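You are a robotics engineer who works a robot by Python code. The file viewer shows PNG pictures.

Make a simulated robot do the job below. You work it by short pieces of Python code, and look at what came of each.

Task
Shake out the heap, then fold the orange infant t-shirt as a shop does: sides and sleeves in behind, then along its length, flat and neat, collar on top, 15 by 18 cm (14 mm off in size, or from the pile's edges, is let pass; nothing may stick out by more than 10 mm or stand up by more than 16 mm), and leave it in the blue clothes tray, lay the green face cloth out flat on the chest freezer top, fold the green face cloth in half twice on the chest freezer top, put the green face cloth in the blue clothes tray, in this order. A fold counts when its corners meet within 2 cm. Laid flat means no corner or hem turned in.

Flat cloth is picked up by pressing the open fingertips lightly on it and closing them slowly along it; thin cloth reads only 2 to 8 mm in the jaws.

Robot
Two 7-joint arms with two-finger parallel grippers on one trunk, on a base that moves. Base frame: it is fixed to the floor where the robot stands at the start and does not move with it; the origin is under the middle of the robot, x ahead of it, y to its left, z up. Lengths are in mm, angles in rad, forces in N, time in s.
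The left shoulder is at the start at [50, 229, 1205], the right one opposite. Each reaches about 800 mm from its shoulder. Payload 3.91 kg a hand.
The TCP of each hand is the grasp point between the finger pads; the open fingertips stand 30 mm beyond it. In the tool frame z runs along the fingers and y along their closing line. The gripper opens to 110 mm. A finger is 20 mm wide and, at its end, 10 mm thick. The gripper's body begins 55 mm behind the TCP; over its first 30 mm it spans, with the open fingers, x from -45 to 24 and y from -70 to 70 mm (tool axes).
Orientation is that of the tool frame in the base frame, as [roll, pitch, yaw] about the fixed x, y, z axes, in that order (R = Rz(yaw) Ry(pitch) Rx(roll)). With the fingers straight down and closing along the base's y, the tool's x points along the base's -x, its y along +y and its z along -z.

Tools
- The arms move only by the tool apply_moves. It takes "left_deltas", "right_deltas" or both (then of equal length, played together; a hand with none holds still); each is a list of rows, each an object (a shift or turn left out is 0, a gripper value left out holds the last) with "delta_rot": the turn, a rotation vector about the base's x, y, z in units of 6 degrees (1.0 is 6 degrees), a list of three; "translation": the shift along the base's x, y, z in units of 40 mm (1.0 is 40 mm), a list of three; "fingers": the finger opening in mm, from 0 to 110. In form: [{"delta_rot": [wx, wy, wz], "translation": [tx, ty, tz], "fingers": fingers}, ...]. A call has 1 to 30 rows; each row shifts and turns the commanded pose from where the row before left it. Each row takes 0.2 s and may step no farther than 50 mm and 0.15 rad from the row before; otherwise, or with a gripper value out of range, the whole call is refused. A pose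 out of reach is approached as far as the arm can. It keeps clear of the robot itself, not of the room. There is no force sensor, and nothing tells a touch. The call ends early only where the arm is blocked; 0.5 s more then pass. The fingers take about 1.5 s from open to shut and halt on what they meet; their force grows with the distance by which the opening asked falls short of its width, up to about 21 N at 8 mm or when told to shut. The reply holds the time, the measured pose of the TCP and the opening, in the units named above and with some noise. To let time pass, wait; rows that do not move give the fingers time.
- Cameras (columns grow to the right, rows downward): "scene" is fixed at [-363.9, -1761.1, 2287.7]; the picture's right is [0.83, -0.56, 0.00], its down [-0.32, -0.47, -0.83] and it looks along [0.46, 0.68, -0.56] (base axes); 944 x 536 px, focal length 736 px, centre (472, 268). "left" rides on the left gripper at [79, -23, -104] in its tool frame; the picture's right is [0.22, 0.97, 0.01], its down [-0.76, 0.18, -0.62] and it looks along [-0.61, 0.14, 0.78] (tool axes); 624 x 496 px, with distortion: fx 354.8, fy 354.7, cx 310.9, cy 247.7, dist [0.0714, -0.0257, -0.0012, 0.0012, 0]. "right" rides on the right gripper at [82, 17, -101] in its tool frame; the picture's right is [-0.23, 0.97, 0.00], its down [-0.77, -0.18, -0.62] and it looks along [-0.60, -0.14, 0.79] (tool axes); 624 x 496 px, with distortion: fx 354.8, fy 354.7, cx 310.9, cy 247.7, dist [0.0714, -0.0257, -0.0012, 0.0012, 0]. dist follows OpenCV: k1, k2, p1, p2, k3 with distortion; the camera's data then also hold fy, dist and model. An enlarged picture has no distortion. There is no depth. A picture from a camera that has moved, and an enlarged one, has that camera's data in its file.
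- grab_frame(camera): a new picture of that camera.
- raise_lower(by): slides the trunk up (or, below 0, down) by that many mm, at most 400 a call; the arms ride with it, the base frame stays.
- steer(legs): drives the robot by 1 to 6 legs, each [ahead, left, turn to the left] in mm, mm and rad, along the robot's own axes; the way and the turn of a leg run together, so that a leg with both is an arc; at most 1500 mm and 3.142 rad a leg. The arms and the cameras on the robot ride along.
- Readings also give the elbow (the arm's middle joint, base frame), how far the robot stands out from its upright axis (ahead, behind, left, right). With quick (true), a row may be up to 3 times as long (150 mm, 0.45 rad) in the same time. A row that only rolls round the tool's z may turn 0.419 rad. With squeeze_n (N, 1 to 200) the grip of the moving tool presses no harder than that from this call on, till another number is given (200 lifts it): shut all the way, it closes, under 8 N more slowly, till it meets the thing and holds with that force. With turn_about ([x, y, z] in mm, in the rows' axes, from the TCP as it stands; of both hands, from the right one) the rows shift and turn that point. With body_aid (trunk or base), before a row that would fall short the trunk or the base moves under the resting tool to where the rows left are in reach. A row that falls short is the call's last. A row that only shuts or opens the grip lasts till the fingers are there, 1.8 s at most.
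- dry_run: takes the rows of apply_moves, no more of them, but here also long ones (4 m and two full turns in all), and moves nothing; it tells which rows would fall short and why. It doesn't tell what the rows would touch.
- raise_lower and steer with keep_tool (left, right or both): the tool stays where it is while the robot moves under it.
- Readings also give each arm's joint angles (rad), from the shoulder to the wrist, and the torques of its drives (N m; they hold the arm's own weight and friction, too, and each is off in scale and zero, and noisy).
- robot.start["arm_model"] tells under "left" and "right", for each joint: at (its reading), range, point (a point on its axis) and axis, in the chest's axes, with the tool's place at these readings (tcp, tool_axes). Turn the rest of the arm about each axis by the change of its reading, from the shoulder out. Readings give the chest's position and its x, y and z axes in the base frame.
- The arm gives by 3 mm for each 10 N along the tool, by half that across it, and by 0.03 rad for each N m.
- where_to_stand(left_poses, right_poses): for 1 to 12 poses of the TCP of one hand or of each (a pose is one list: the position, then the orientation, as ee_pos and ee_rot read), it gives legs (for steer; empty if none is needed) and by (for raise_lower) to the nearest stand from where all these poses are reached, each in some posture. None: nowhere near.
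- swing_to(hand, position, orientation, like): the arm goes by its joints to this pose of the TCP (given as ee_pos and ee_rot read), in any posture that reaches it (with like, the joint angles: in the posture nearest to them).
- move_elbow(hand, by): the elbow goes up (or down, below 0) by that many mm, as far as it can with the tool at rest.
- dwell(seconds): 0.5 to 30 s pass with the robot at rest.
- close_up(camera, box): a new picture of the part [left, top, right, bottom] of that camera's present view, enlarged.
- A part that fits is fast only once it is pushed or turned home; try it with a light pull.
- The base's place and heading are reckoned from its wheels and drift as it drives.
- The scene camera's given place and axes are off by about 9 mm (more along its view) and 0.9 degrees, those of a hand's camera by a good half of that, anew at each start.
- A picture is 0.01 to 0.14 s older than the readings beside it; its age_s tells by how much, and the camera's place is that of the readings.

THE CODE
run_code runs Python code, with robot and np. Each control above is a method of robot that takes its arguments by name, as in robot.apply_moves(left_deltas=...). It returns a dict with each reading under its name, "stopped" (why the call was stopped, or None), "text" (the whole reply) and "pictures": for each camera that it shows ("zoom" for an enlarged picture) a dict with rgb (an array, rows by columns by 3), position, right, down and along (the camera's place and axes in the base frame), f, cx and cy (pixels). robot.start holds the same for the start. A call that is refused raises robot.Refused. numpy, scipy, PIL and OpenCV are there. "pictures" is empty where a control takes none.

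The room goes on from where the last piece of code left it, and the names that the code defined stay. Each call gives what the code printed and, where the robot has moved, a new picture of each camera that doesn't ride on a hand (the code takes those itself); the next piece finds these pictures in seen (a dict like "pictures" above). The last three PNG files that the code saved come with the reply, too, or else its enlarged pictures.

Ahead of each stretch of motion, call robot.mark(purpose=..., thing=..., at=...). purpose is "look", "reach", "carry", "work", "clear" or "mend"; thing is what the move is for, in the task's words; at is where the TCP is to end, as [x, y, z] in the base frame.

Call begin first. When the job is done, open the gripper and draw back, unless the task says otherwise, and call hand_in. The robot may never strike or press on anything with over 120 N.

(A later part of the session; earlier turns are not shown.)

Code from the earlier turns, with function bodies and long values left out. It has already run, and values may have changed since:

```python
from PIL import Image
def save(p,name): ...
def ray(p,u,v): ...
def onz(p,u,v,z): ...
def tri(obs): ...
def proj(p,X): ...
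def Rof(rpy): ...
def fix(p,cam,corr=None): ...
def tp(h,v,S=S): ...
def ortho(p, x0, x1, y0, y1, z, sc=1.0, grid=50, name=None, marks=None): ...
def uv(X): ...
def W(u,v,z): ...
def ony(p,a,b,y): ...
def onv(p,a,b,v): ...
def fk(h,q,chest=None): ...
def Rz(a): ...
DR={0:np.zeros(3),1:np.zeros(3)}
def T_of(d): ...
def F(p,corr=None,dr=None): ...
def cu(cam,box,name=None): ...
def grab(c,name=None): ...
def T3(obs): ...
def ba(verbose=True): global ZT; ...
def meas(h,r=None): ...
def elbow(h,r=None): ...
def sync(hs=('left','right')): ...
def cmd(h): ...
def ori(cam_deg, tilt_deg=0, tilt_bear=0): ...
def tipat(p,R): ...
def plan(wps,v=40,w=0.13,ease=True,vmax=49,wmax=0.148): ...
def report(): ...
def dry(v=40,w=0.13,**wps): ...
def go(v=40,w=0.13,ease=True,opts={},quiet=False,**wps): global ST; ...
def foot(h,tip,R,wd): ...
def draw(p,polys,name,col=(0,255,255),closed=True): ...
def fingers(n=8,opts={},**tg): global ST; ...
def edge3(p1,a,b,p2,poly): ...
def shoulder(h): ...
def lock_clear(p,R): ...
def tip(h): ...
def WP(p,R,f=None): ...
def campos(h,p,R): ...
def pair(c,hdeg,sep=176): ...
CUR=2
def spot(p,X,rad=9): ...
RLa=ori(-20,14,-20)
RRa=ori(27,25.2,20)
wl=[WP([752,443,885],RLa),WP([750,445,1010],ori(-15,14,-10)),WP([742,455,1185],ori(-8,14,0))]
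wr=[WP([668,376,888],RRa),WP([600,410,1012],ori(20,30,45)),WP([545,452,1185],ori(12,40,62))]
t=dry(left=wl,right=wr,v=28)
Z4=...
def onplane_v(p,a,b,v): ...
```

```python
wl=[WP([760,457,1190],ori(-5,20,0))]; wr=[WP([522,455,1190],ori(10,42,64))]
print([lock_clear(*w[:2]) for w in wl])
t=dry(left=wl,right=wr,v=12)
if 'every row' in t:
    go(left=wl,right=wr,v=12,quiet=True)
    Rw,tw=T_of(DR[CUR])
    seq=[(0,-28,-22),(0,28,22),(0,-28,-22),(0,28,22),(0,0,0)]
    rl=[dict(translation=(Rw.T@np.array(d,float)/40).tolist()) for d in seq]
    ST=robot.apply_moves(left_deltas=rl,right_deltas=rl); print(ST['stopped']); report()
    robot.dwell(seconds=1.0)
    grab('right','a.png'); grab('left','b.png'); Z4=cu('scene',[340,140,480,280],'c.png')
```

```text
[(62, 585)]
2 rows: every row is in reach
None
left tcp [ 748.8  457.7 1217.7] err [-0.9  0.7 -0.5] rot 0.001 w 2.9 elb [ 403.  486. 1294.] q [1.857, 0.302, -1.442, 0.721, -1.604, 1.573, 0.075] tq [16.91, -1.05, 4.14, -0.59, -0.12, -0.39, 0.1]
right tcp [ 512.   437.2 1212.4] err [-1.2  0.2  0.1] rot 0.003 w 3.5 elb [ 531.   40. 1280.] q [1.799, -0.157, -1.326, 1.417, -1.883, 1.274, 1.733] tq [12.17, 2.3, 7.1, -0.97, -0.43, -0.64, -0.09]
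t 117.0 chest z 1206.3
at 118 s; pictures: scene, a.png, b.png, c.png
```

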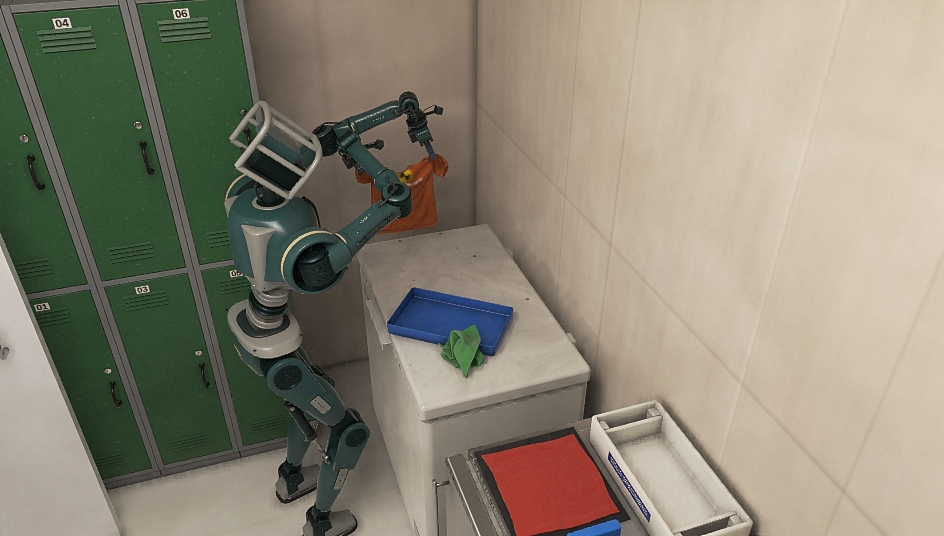

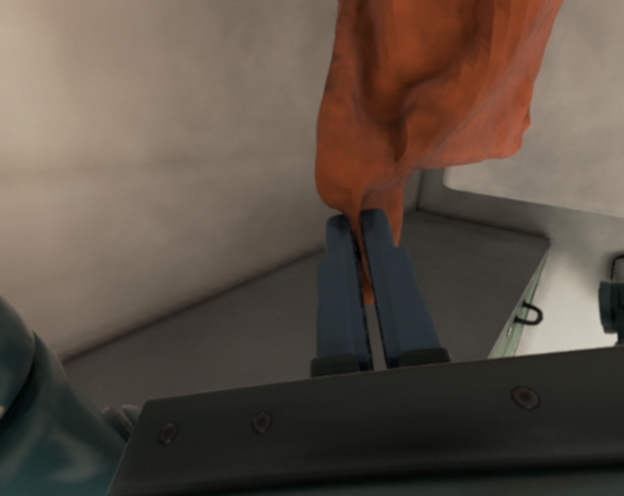

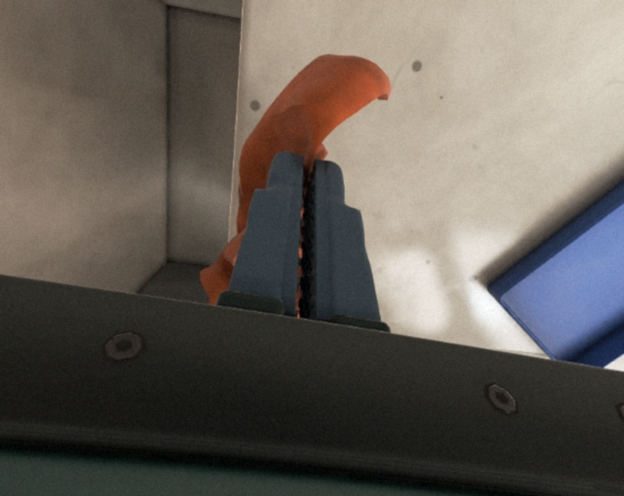

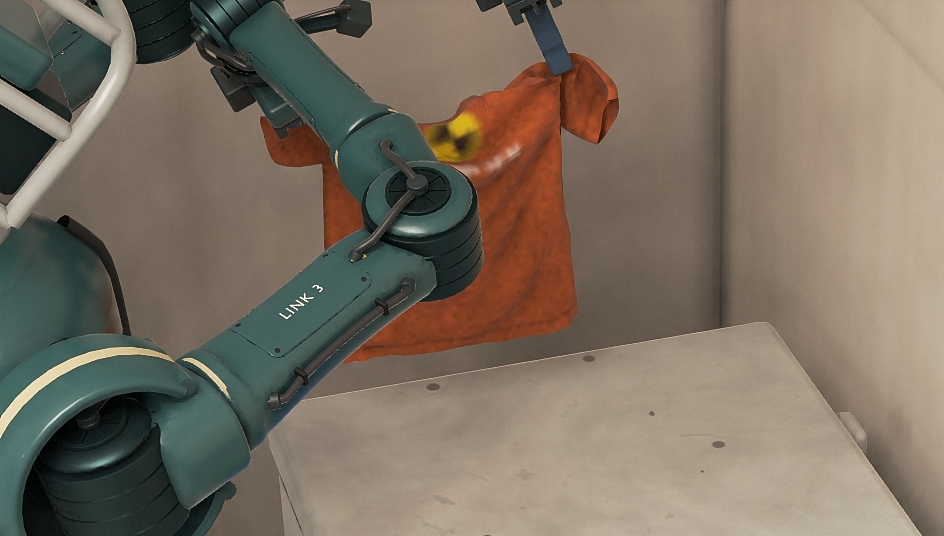

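```python
wl=[WP([760,476,1150],ori(5,20,3)),WP([760,462,1112],ori(12,20,5)),WP([760,345,1003],ori(20,18,15)),WP([760,228,890],ori(18,22,15)),WP([760,196,866],ori(12,24,15))]
wr=[WP([520,474,1150],ori(10,44,66)),WP([519,462,1112],ori(10,42,66)),WP([517,345,1003],ori(8,30,66)),WP([516,228,890],ori(5,20,66)),WP([516,196,866],ori(3,17,66))]
print([lock_clear(*w[:2]) for w in wl])
t=dry(left=wl,right=wr,v=26)
if 'every row' in t:
    robot.mark(purpose='carry',thing='orange infant t-shirt',at=W(*wl[-1][0]).tolist())
    go(left=wl,right=wr,v=[24,24,28,28,18])
    grab('right','a.png'); grab('left','b.png'); Z4=cu('scene',[345,215,495,305],'c.png')
```

```text
[(55, 577), (52, 565), (73, 551), (99, 564), (107, 572)]
19 rows: every row is in reach
left tcp [747.3 194.  893.3] err [-0.9  1.2 -0.1] rot 0.004 w 2.6 elb [ 447.  358. 1139.] q [1.367, -0.136, -1.742, 0.862, -2.026, 1.134, 1.093] tq [16.03, -1.17, 4.57, -0.01, -0.42, -0.15, 0.12]
right tcp [512.  188.2 895.5] err [-0.4  0.2  0.8] rot 0.001 w 3.5 elb [ 567. -145. 1143.] q [1.374, 0.463, -1.808, 2.046, -2.1, 1.159, 1.918] tq [11.33, -0.13, 6.5, 1.58, -0.16, -0.31, -0.1]
t 123.4 chest z 1204.2
at 123 s; pictures: scene, a.png, b.png, c.png
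```

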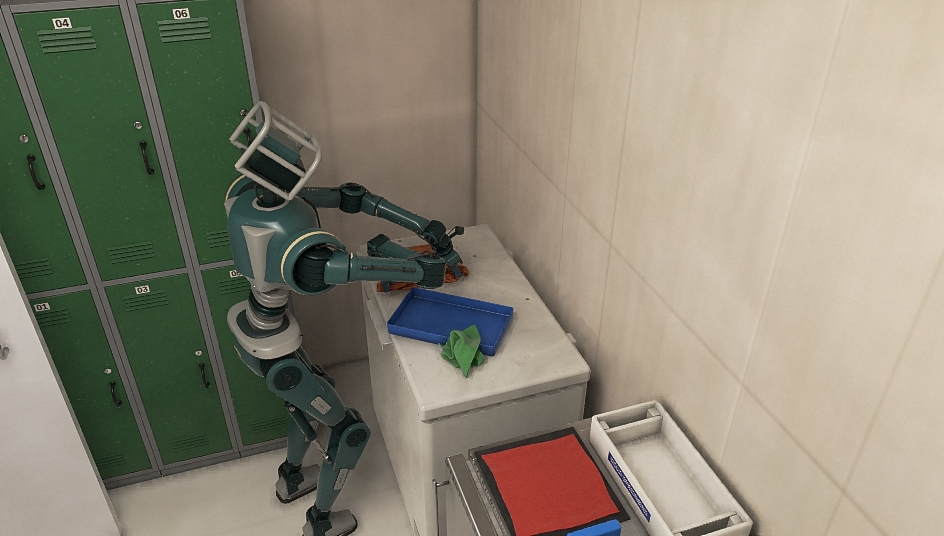

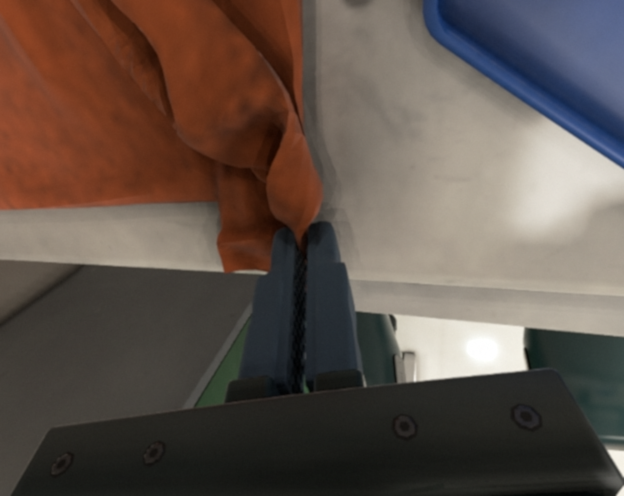

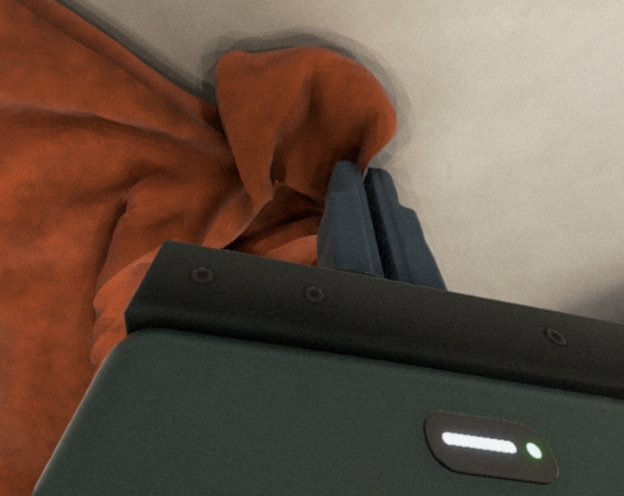

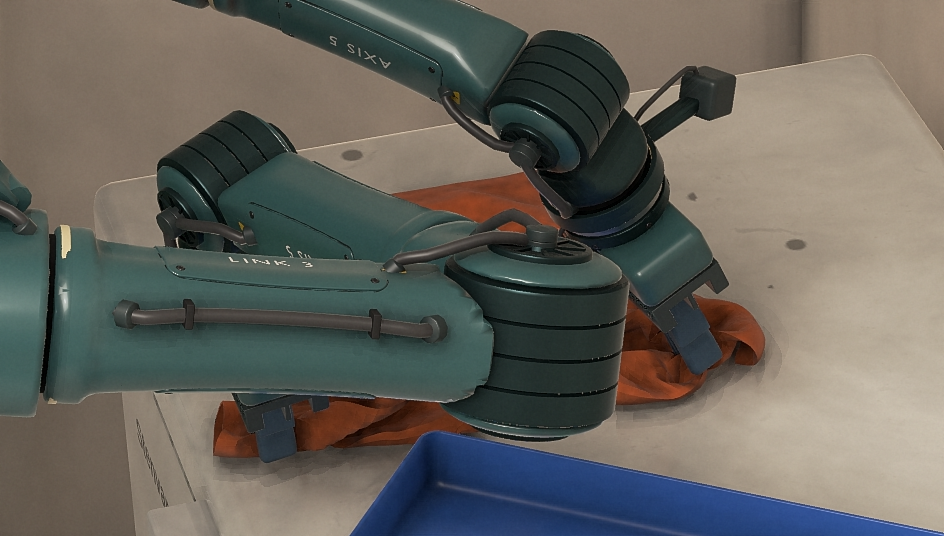

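```python
go(left=[WP([775,186,862],ori(8,27,10))],right=[WP([508,190,862],ori(3,17,66))],v=8)
grab('left','a.png')
robot.mark(purpose='clear',thing='orange infant t-shirt',at=W(760,230,1100).tolist())
go(left=[WP([775,186,868],ori(8,27,10),30)],right=[WP([508,190,868],ori(3,17,66),30)],v=1.6,ease=False,quiet=True)
wl=[WP([770,182,915],ori(8,27,10),36),WP([770,300,1130],ori(0,25,0),60)]
wr=[WP([506,184,915],ori(3,17,66),36),WP([480,120,1050],ori(15,35,40),60)]
print([lock_clear(*w[:2]) for w in wl])
t=dry(left=wl,right=wr)
if 'every row' in t:
    go(left=wl,right=wr,v=[25,40])
    Pl=grab('left','b.png'); Z4=cu('scene',[345,215,495,305],'c.png')
```

```text
left tcp [760.5 184.  888.4] err [-1.1  0.3 -0.3] rot 0.003 w 2.6 elb [ 446.  348. 1134.] q [1.349, -0.171, -1.754, 0.801, -2.054, 1.054, 1.033] tq [15.52, -1.11, 4.47, -0.06, -0.34, -0.31, 0.09]
right tcp [504.  182.2 891.1] err [-0.4  0.2  0.4] rot 0.002 w 3.5 elb [ 566. -150. 1140.] q [1.36, 0.475, -1.819, 2.075, -2.131, 1.164, 1.941] tq [11.01, 0.07, 6.4, 1.57, -0.06, -0.33, -0.13]
t 124.7 chest z 1204.2
[(105, 563), (77, 549)]
9 rows: right hand would fall short: row 7, 8, 9 (row 7: joint 4 at its end (1 is at the shoulder); short by 7.0 mm and 0.017 rad; the last pose is in reach with the trunk moved by -150.0 mm; with body_aid the robot looks for a place from which the rows are in reach)
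at 126 s; pictures: scene, a.png
```

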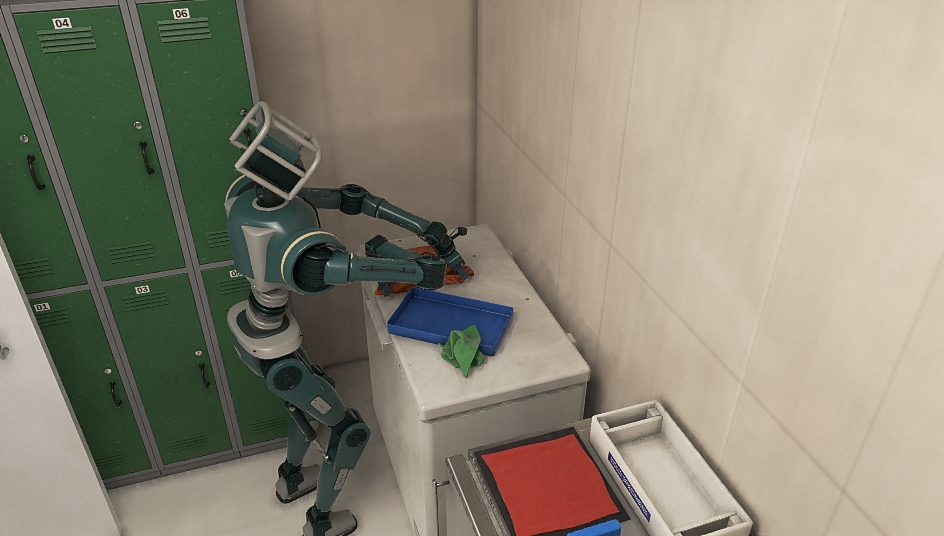

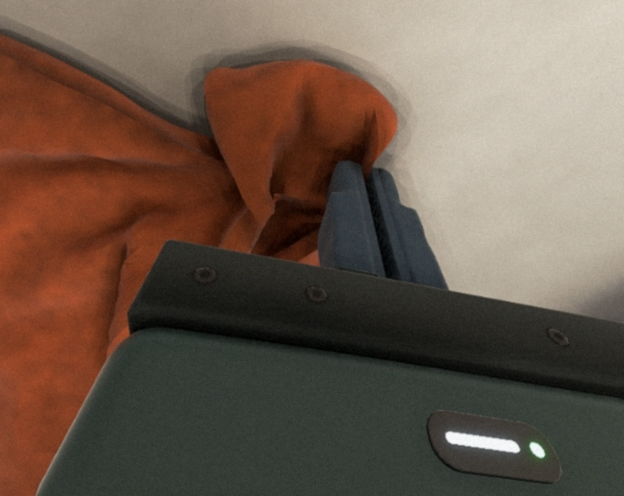

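```python
wl=[WP([770,182,915],ori(8,27,10),36),WP([725,310,1140],ori(0,10,0),90)]
wr=[WP([506,184,915],ori(3,17,66),36),WP([530,170,1040],ori(25,30,55),70)]
print([lock_clear(*w[:2]) for w in wl])
t=dry(left=wl,right=wr)
if 'every row' in t:
    go(left=wl,right=wr,v=[25,40])
    Pl=grab('left','b.png'); Pr=grab('right','a.png')
    Image.fromarray(np.hstack([ortho(F(Pl),440,880,130,540,853,1.7),ortho(F(Pr),440,880,130,540,853,1.7)])).save('o.png')
```

```text
[(105, 563), (81, 564)]
9 rows: every row is in reach
left tcp [ 718.9  310.5 1169.8] err [-0.9  0.5  0.3] rot 0.002 w 89.8 elb [ 427.  442. 1276.] q [1.799, 0.141, -1.438, 0.923, -1.578, 1.688, 0.522] tq [15.94, 0.69, 4.79, -0.42, -0.17, -0.19, 0.11]
right tcp [ 520.5  158.3 1066.5] err [-0.8  0.6  0.5] rot 0.005 w 69.7 elb [ 556. -206. 1241.] q [1.719, 0.67, -1.606, 2.346, -1.901, 1.251, 1.581] tq [10.42, 0.42, 6.3, -0.73, -0.37, -0.44, -0.14]
t 128.8 chest z 1203.8
at 129 s; pictures: scene, b.png, a.png, o.png
```

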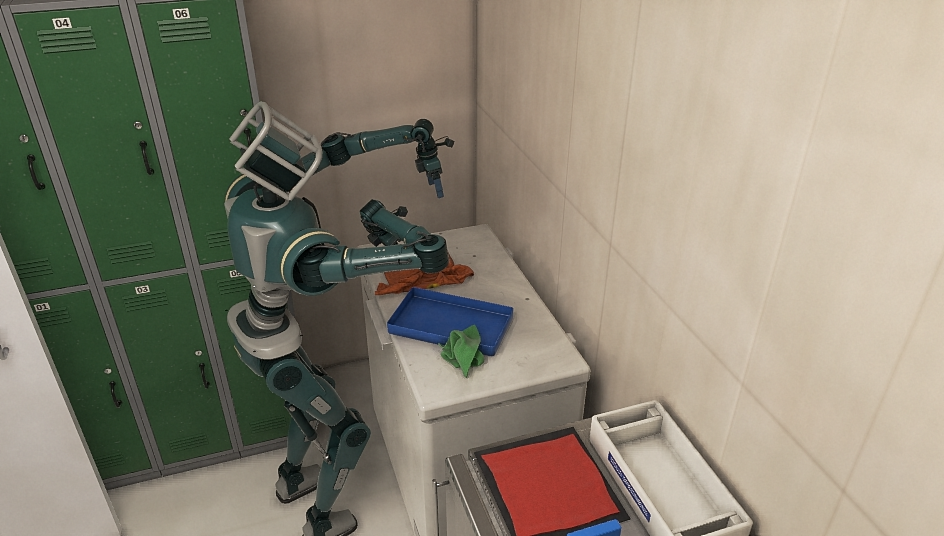

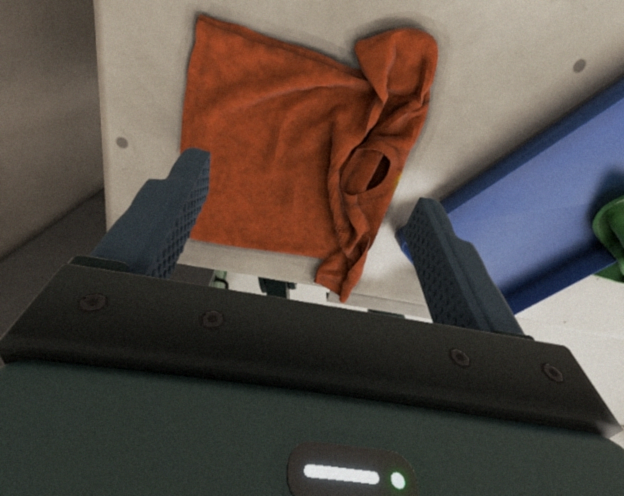

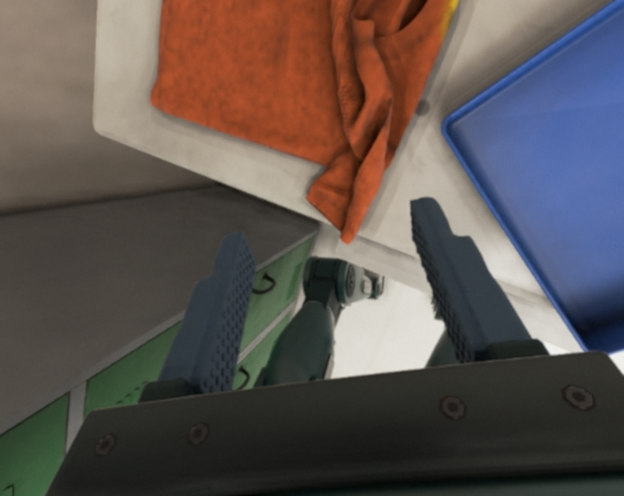

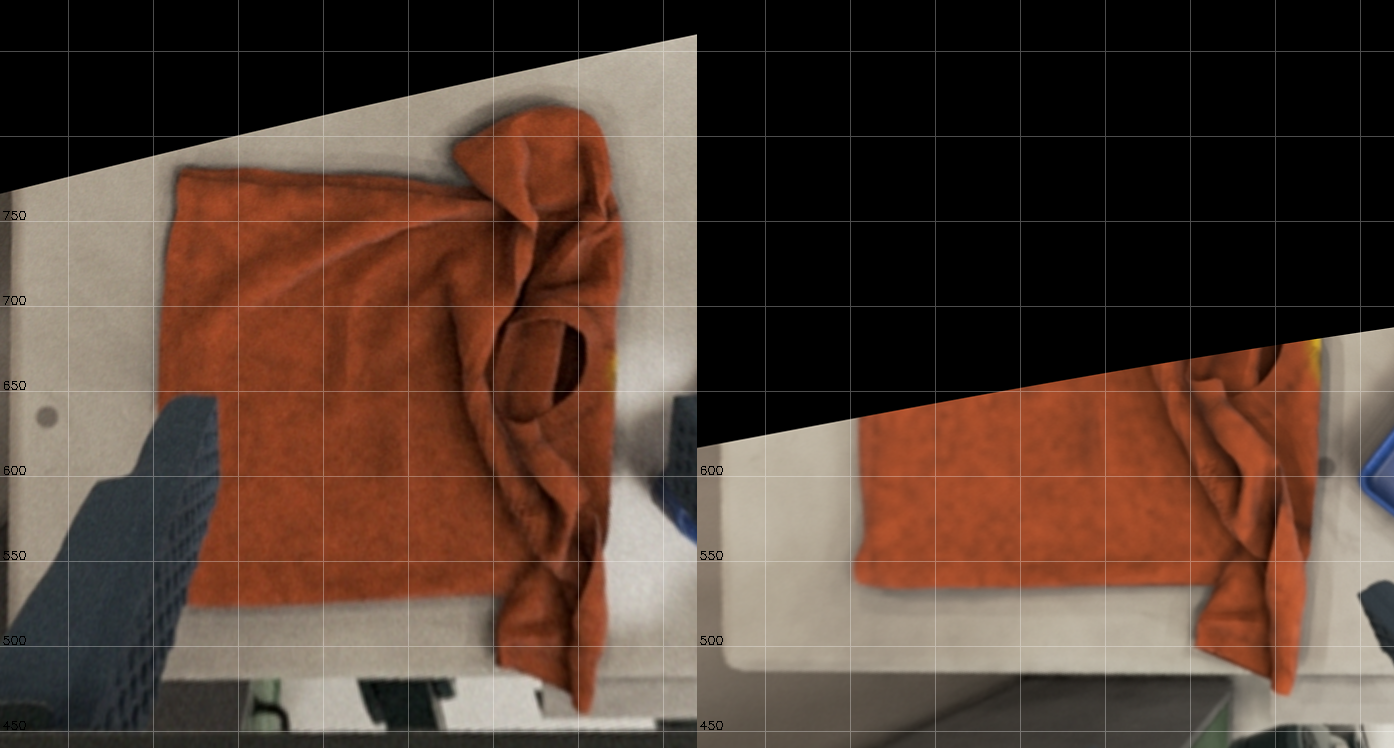

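```python
LY=cu('left',[320,15,470,175],'a.png'); LY2=cu('left',[290,150,430,310],'b.png')
ZY=cu('scene',[420,255,480,290]); ZY2=cu('scene',[372,263,432,298])
Image.fromarray(np.vstack([ZY['rgb'],ZY2['rgb']])).save('c.png')
```

```text
at 129 s; pictures: a.png, b.png, c.png
```

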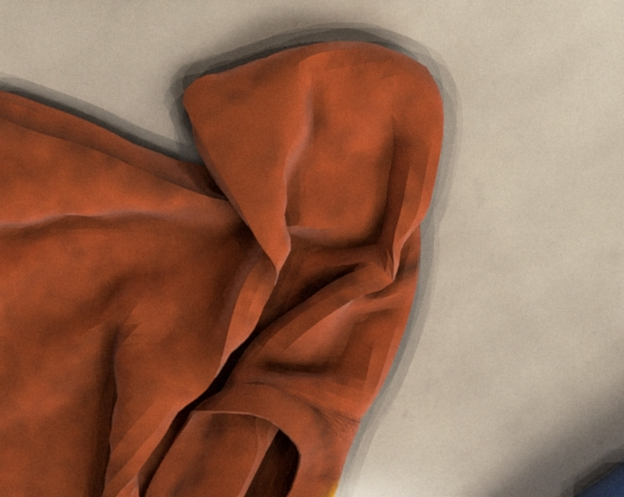

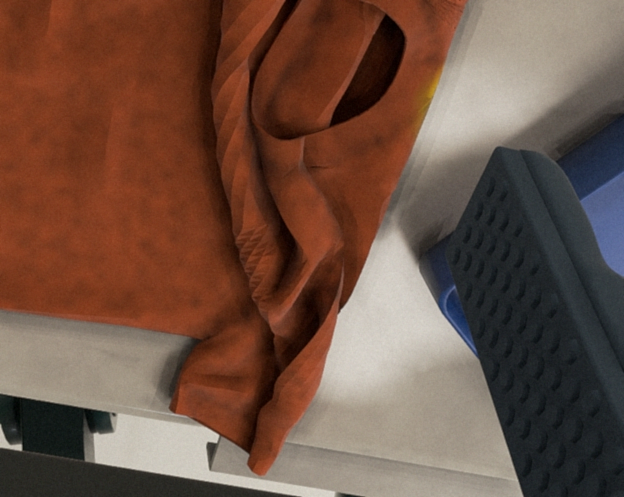

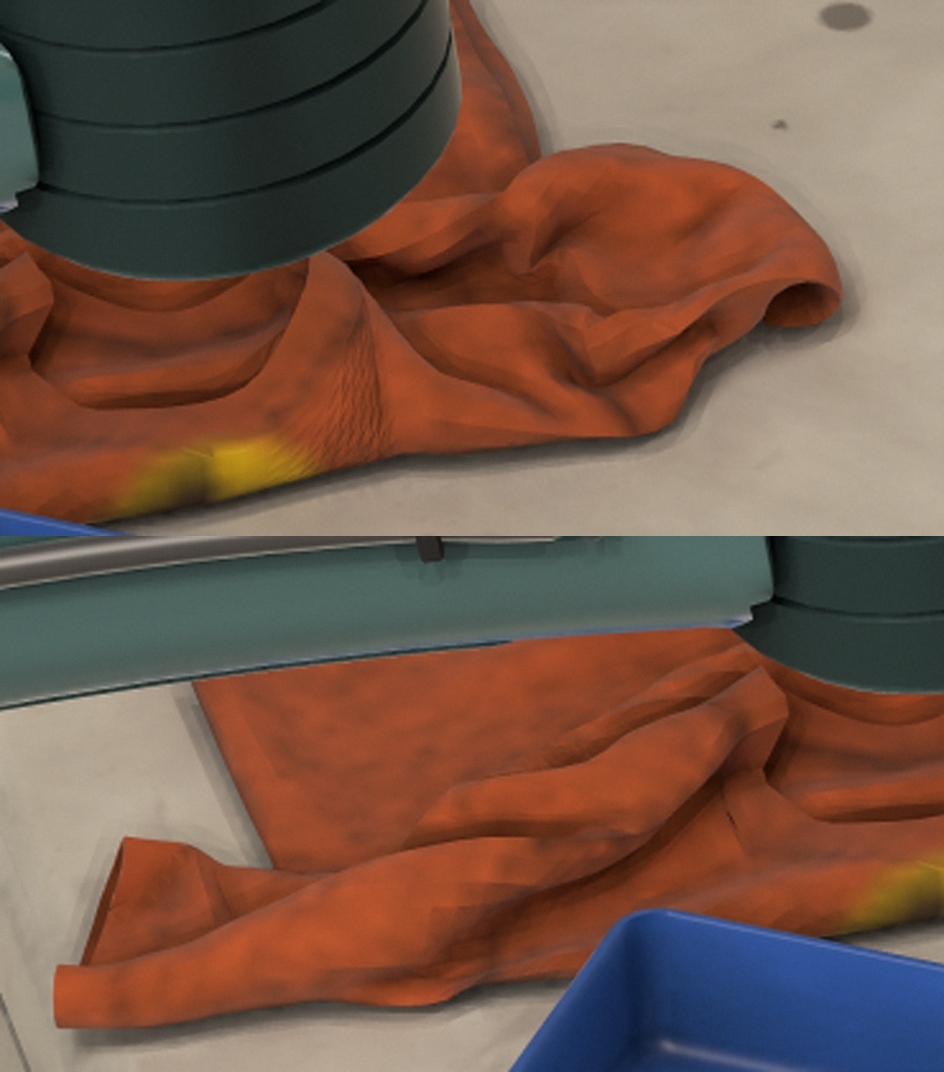

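```python
RLh=ori(0,12.4,194)
wl=[WP([655,431,905],RLh,48)]
print(lock_clear(*wl[0][:2]),lock_clear(*WP([655,470,855],RLh)[:2]))
t=dry(left=wl+[WP([655,431,849],RLh),WP([655,470,855],RLh)])
if 'every row' in t:
    robot.mark(purpose='reach',thing='orange infant t-shirt',at=W(655,431,880).tolist())
    go(left=wl)
    Pl=grab('left'); draw(Pl,foot('left',[655,431,851],RLh,48),'a.png'); ortho(F(Pl),600,760,340,520,852,4,name='o.png',grid=25)
```

```text
(60, 572) (63, 590)
11 rows: every row is in reach
left tcp [660.2 433.1 934.5] err [-1.1  0.5  0.2] rot 0.004 w 48.4 elb [ 407.  498. 1158.] q [1.417, 0.335, -1.555, 0.848, -1.552, 1.642, 0.246] tq [16.92, 0.3, 4.44, -0.13, 0.12, 0.23, 0.1]
right tcp [ 520.4  158.4 1066.5] err [-1.   0.7  0.5] rot 0.005 w 69.7 elb [ 556. -206. 1241.] q [1.719, 0.67, -1.606, 2.347, -1.901, 1.251, 1.581] tq [10.25, -0.28, 6.18, -0.79, -0.4, -0.37, -0.11]
t 130.9 chest z 1203.8
at 131 s; pictures: scene, a.png, o.png
```

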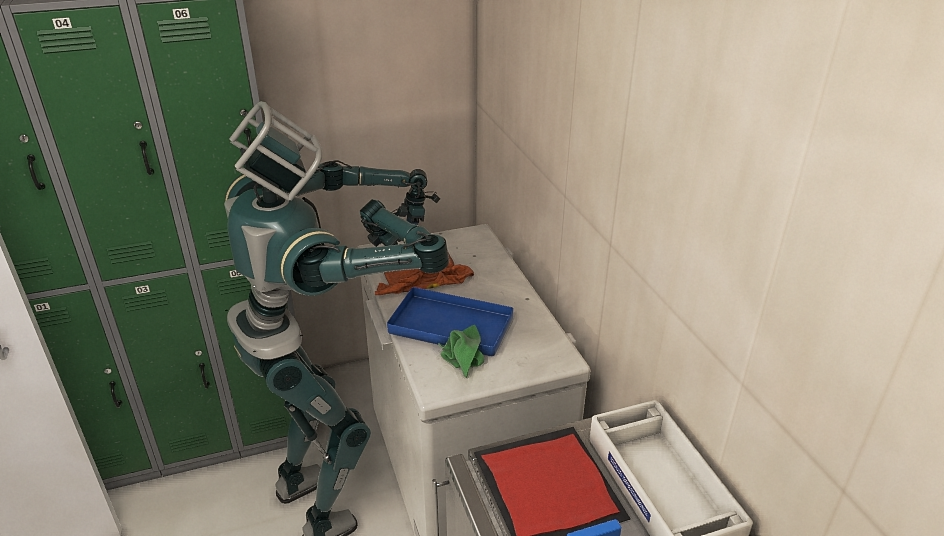

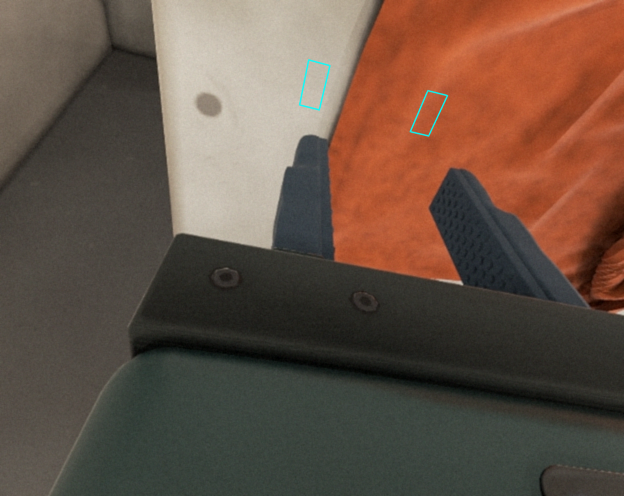

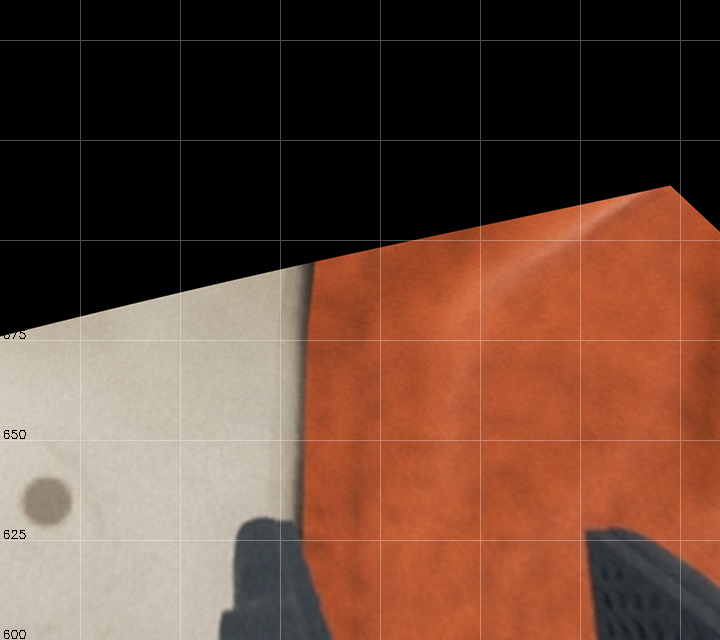

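```python
go(left=[WP([655,427,866],RLh,48),WP([655,427,850],RLh,48)],v=[25,9])
robot.mark(purpose='work',thing='orange infant t-shirt',at=W(661,470,890).tolist())
fingers(7,left=0)
cu('left',[200,60,520,320],'a.png')
```

```text
left tcp [660.3 429.6 879.6] err [-0.9  1.   0.3] rot 0.004 w 48.4 elb [ 410.  481. 1132.] q [1.332, 0.281, -1.576, 0.747, -1.58, 1.552, 0.197] tq [16.17, 0.07, 4.19, 0.47, -0.02, 0.14, 0.17]
right tcp [ 520.5  158.3 1066.5] err [-0.9  0.6  0.5] rot 0.005 w 69.7 elb [ 556. -206. 1241.] q [1.719, 0.67, -1.606, 2.347, -1.901, 1.251, 1.581] tq [10.18, 0.19, 6.19, -0.78, -0.4, -0.39, -0.13]
t 132.1 chest z 1203.8
left tcp [660.4 429.2 880.1] err [-0.8  0.6  0.8] rot 0.003 w 3.1 elb [ 410.  482. 1132.] q [1.332, 0.283, -1.576, 0.75, -1.58, 1.552, 0.201] tq [16.08, 0.62, 4.09, 0.12, -0.05, 0.15, 0.12]
right tcp [ 520.5  158.2 1066.4] err [-0.9  0.5  0.4] rot 0.005 w 69.7 elb [ 556. -206. 1241.] q [1.719, 0.67, -1.606, 2.347, -1.901, 1.251, 1.581] tq [10.37, 0.07, 6.22, -0.76, -0.38, -0.38, -0.13]
t 134.8 chest z 1203.7
at 135 s; pictures: scene, a.png
```

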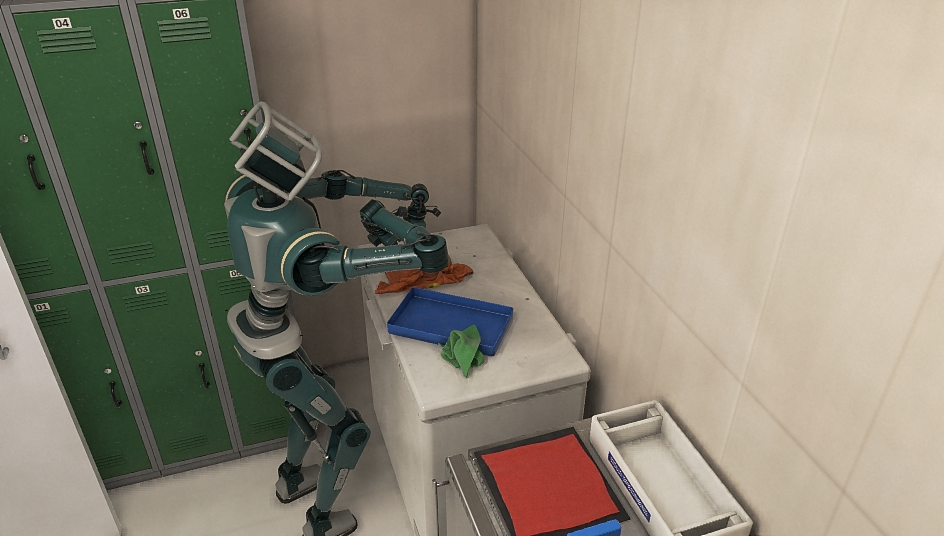

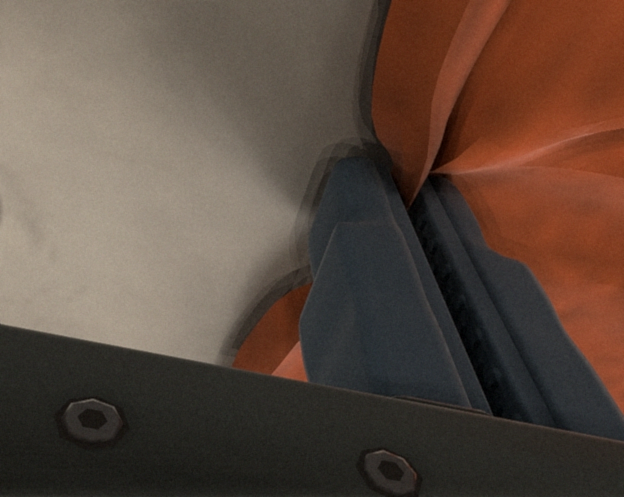

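```python
go(left=[WP([655,434,856],RLh),WP([655,473,856],RLh)],v=10)
Pl=grab('left','a.png'); Pr=grab('right'); Z4=cu('scene',[345,215,495,305],'c.png')
ortho(F(Pr),440,700,130,540,853,2,name='o.png');
```

```text
left tcp [660.7 475.7 885.5] err [-0.5  1.2  0.2] rot 0.005 w 3.1 elb [ 407.  488. 1136.] q [1.344, 0.307, -1.571, 0.644, -1.574, 1.566, 0.068] tq [17.39, 0.57, 3.47, -0.15, -0.11, 0.21, 0.08]
right tcp [ 520.5  158.3 1066.4] err [-0.8  0.6  0.4] rot 0.005 w 69.7 elb [ 556. -206. 1241.] q [1.719, 0.67, -1.606, 2.347, -1.901, 1.251, 1.581] tq [10.27, 0.06, 6.23, -0.78, -0.4, -0.39, -0.12]
t 136.5 chest z 1203.8
at 137 s; pictures: scene, a.png, c.png, o.png
```

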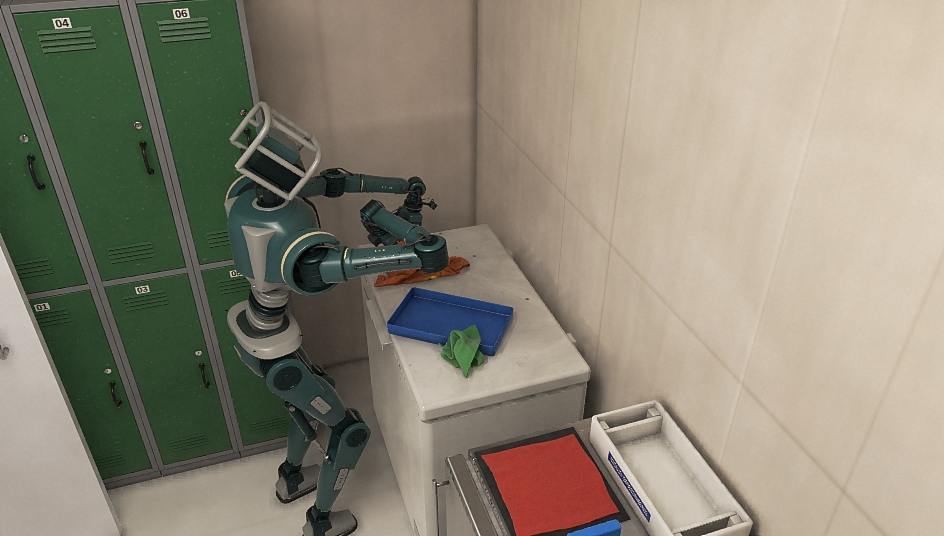

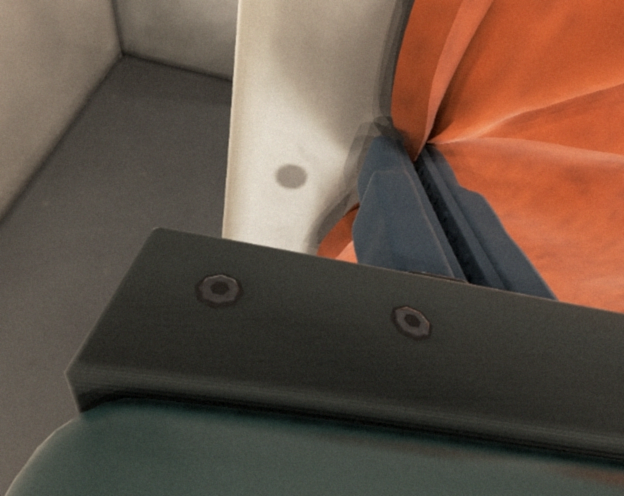

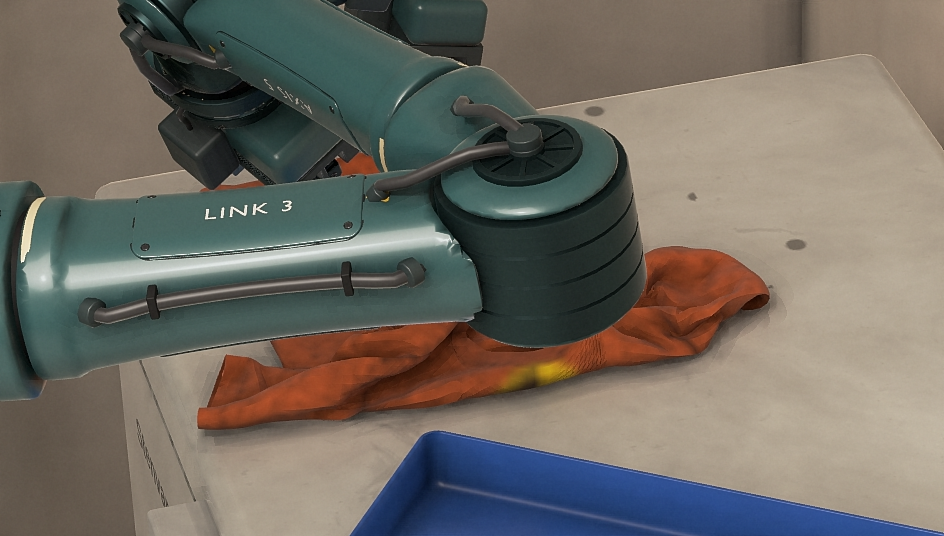

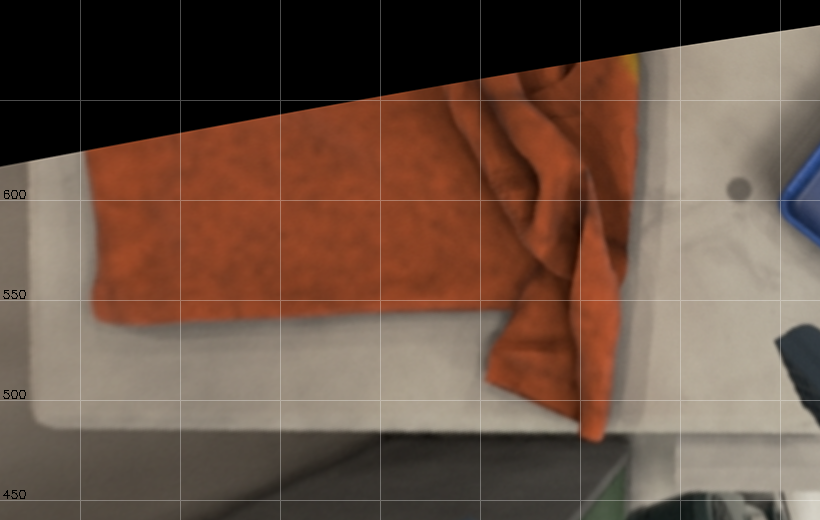

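```python
RRc=ori(0,8,10)
wr=[WP([662,292,945],RRc,40)]; wl=[WP([655,477,855],RLh)]
t=dry(right=wr+[WP([662,292,865],RRc,40)],left=wl*2)
if 'every row' in t:
    robot.mark(purpose='reach',thing='orange infant t-shirt',at=W(662,295,895).tolist())
    go(right=wr,left=wl)
    Pr=grab('right','a.png'); RC=cu('right',[200,0,520,250],'b.png'); ZC=cu('scene',[405,250,475,290],'c.png')
```

```text
10 rows: every row is in reach
left tcp [661.  478.8 883.8] err [-0.2  0.3 -0.5] rot 0.004 w 3.1 elb [ 407.  488. 1135.] q [1.342, 0.304, -1.573, 0.625, -1.576, 1.564, 0.054] tq [17.03, 0.47, 3.64, -0.1, -0.04, 0.2, 0.12]
right tcp [657.8 290.9 975.2] err [-0.1 -0.4  0.5] rot 0.004 w 45.5 elb [ 560.   -4. 1197.] q [1.559, 0.007, -1.693, 1.133, -1.66, 1.408, 1.408] tq [14.87, -0.33, 6.27, -0.03, -0.17, -0.17, -0.07]
t 139.0 chest z 1203.9
at 139 s; pictures: scene, a.png, b.png, c.png
```

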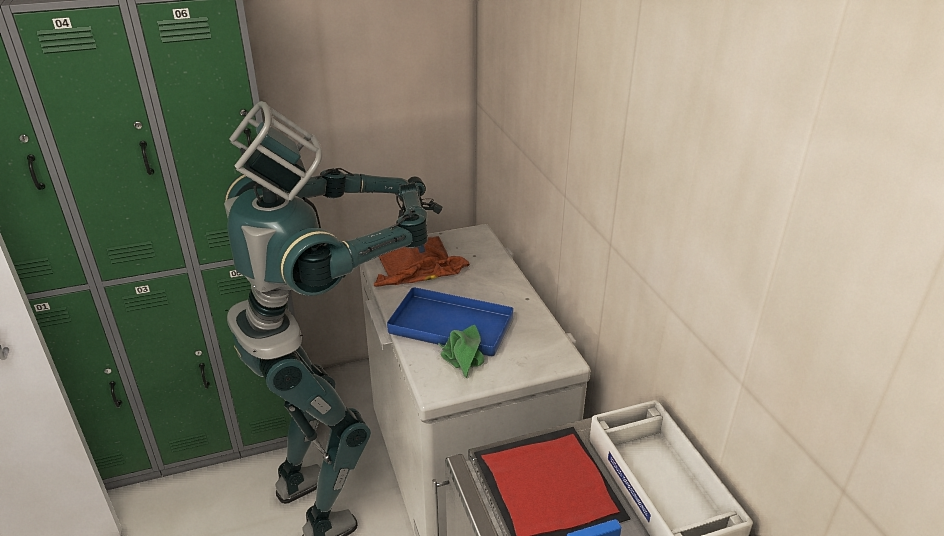

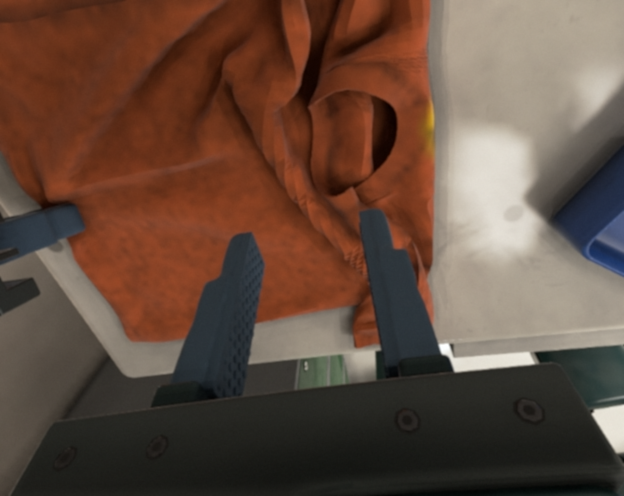

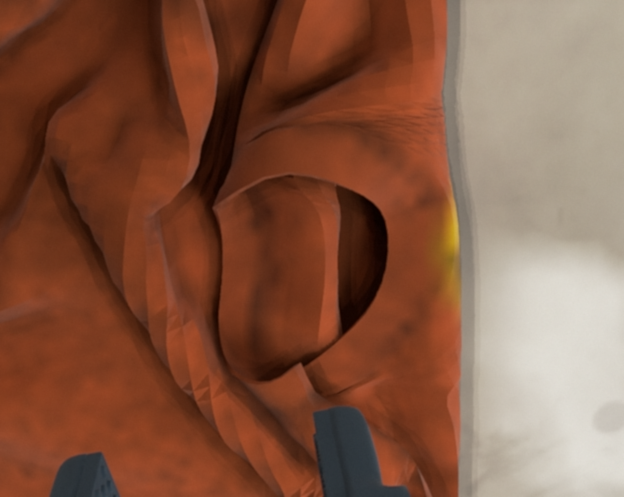

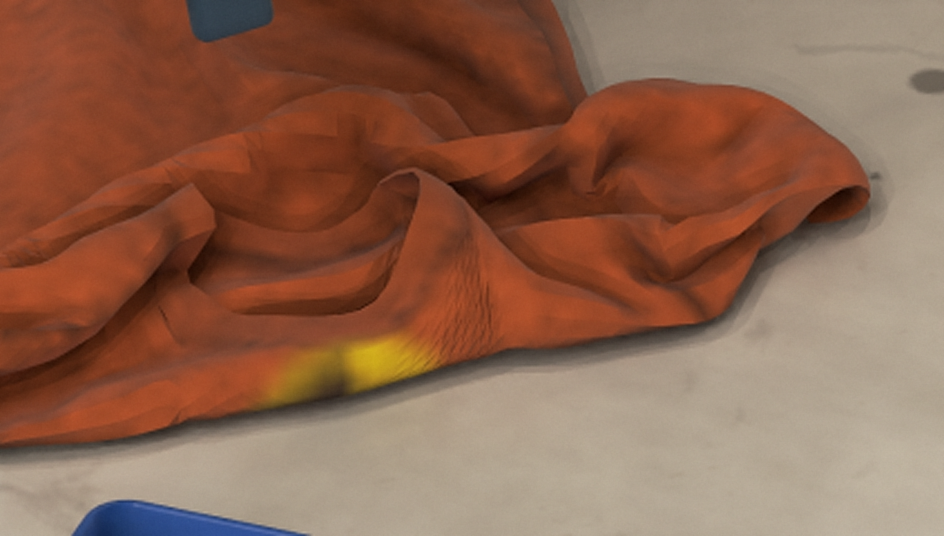

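```python
RK=ori(90,20,90)
w1=[WP([668,345,905],ori(70,16,80),105),WP([668,356,870],RK,110)]
w2=[WP([668,340,862],RK,110),WP([668,260,862],RK,110),WP([668,182,862],RK,110)]
print(np.linalg.norm(campos('right',*w1[1][:2])-(cmd('left')[0]-100*cmd('left')[1][:,2])))
t=dry(right=w1+w2)
if 'every row' in t:
    robot.mark(purpose='work',thing='orange infant t-shirt',at=W(*w2[-1][0]).tolist())
    go(right=w1+w2,v=[35,20,14,18,18],w=0.14)
    Pr=grab('right','a.png'); ZC=cu('scene',[360,225,490,305],'c.png'); grab('left','b.png')
```

```text
103.26796337257605
18 rows: every row is in reach
left tcp [661.  478.9 883.8] err [-0.3  0.4 -0.5] rot 0.004 w 3.1 elb [ 407.  488. 1135.] q [1.342, 0.304, -1.573, 0.625, -1.576, 1.564, 0.054] tq [17.29, 0.8, 3.65, 0.03, -0.09, 0.16, 0.15]
right tcp [667.6 171.7 890.5] err [-0.4 -0.   0.3] rot 0.005 w 110.0 elb [ 562. -167. 1136.] q [1.33, 0.532, -1.651, 1.503, -1.648, 1.025, -0.351] tq [13.54, 0.17, 6.99, 0.78, 0.17, -0.43, -0.15]
t 144.0 chest z 1203.9
at 144 s; pictures: scene, a.png, c.png, b.png
```

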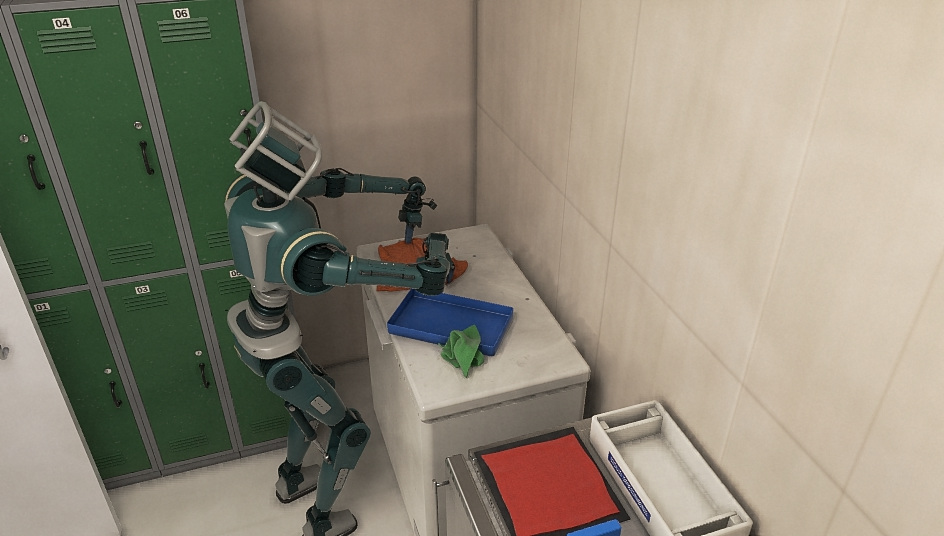

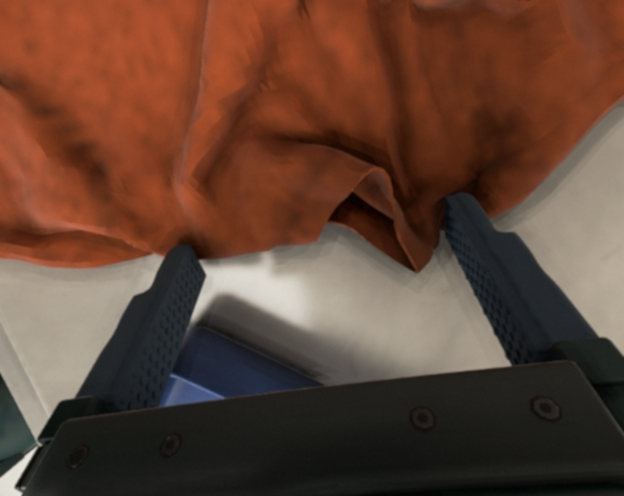

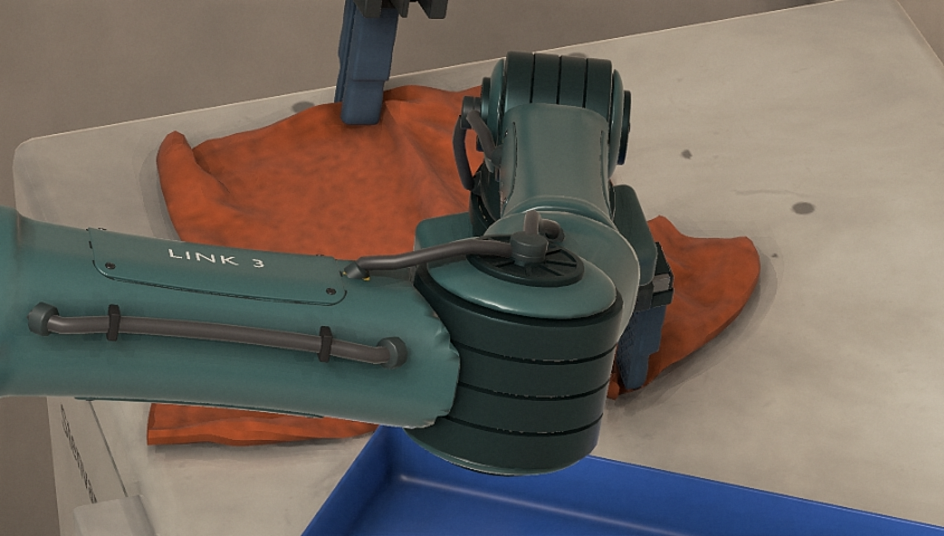

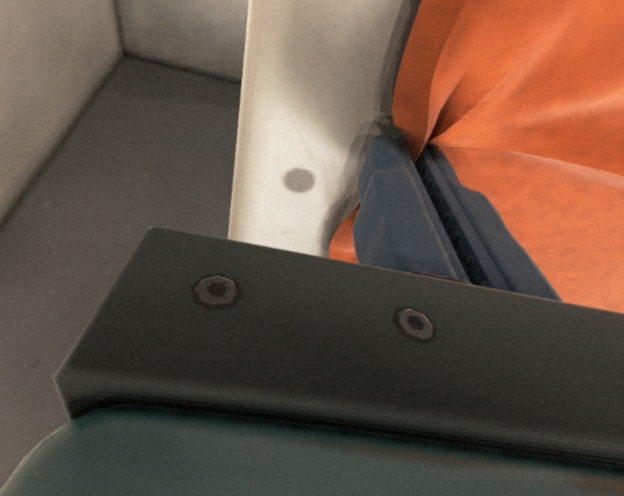

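```python
robot.mark(purpose='clear',thing='orange infant t-shirt',at=W(725,330,1160).tolist())
go(left=[WP([655,479,857],RLh,34)],right=[WP([668,176,872],RK,110)],v=2.2,ease=False,quiet=True)
wl=[WP([657,481,905],RLh,44),WP([735,340,1150],ori(0,10,0),100)]
wr=[WP([666,172,920],RK,105),WP([560,175,1030],ori(50,28,60),80)]
print([lock_clear(*w[:2]) for w in wl])
t=dry(left=wl,right=wr)
if 'every row' in t:
    go(left=wl,right=wr,v=[25,40])
    Pl=grab('left','b.png'); Pr=grab('right','a.png')
    Image.fromarray(np.hstack([ortho(F(Pl),440,880,120,540,853,1.9),ortho(F(Pr),440,880,120,540,853,1.9)])).save('o.png')
```

```text
[(58, 586), (81, 576)]
10 rows: every row is in reach
STOPPED stopped in row 5 (left hand): the arm was blocked; the commanded pose is now the measured one
clock: 146.8
left_ee_pos: [766.3, 287.1, 940.4]
left_ee_rot: [3.093, 0.194, -0.272]
left_gripper_width: 61.4
left_joint angles: [1.431, 0.368, -1.555, 0.752, -1.564, 1.637, 0.119]
left_joint torques: [16.61, 0.37, 4.3, -0.32, 0.05, 0.23, 0.07]
left_elbow: [519.8, 381.1, 1163.9]
right_ee_pos: [681.4, -21.1, 953.0]
right_ee_rot: [-3.137, -0.365, 1.272]
right_gripper_width: 96.8
right_joint angles: [1.435, 0.604, -1.614, 1.62, -1.587, 1.105, -0.279]
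right_joint torques: [14.15, 0.93, 7.35, 0.97, 0.15, -0.4, -0.12]
right_elbow: [490.1, -330.1, 1167.9]
left joints allow a turn about the tool's z of: [2.967, -2.793]
right joints allow a turn about the tool's z of: [3.142, -2.618]
trunk travel left (down, up): [-425.0, 78.0]
robot x, y, heading: [175.7, 62.2, -0.002]
stands out: [710.0, 300.0, 380.0, 450.0]
chest position: [177.0, 58.9, 1205.1]
chest axes: [[1.0, -0.0007, -0.0009], [0.0007, 1.0, 0.0], [0.0009, 0.0, 1.0]]
stopped in row 5 (left hand): the arm was blocked; the commanded pose is now the measured one
left tcp [664.6 481.8 940.4] err [0. 0. 0.] rot 0.0 w 61.4 elb [ 402.  507. 1164.] q [1.431, 0.368, -1.555, 0.752, -1.564, 1.637, 0.119] tq [16.61, 0.37, 4.3, -0.32, 0.05, 0.23, 0.07]
right tcp [664.7 162.1 953. ] err [0. 0. 0.] rot 0.0 w 96.8 elb [ 563. -187. 1168.] q [1.435, 0.604, -1.614, 1.62, -1.587, 1.105, -0.279] tq [14.15, 0.93, 7.35, 0.97, 0.15, -0.4, -0.12]
t 146.8 chest z 1205.1
at 147 s; pictures: scene, b.png, a.png, o.png
```

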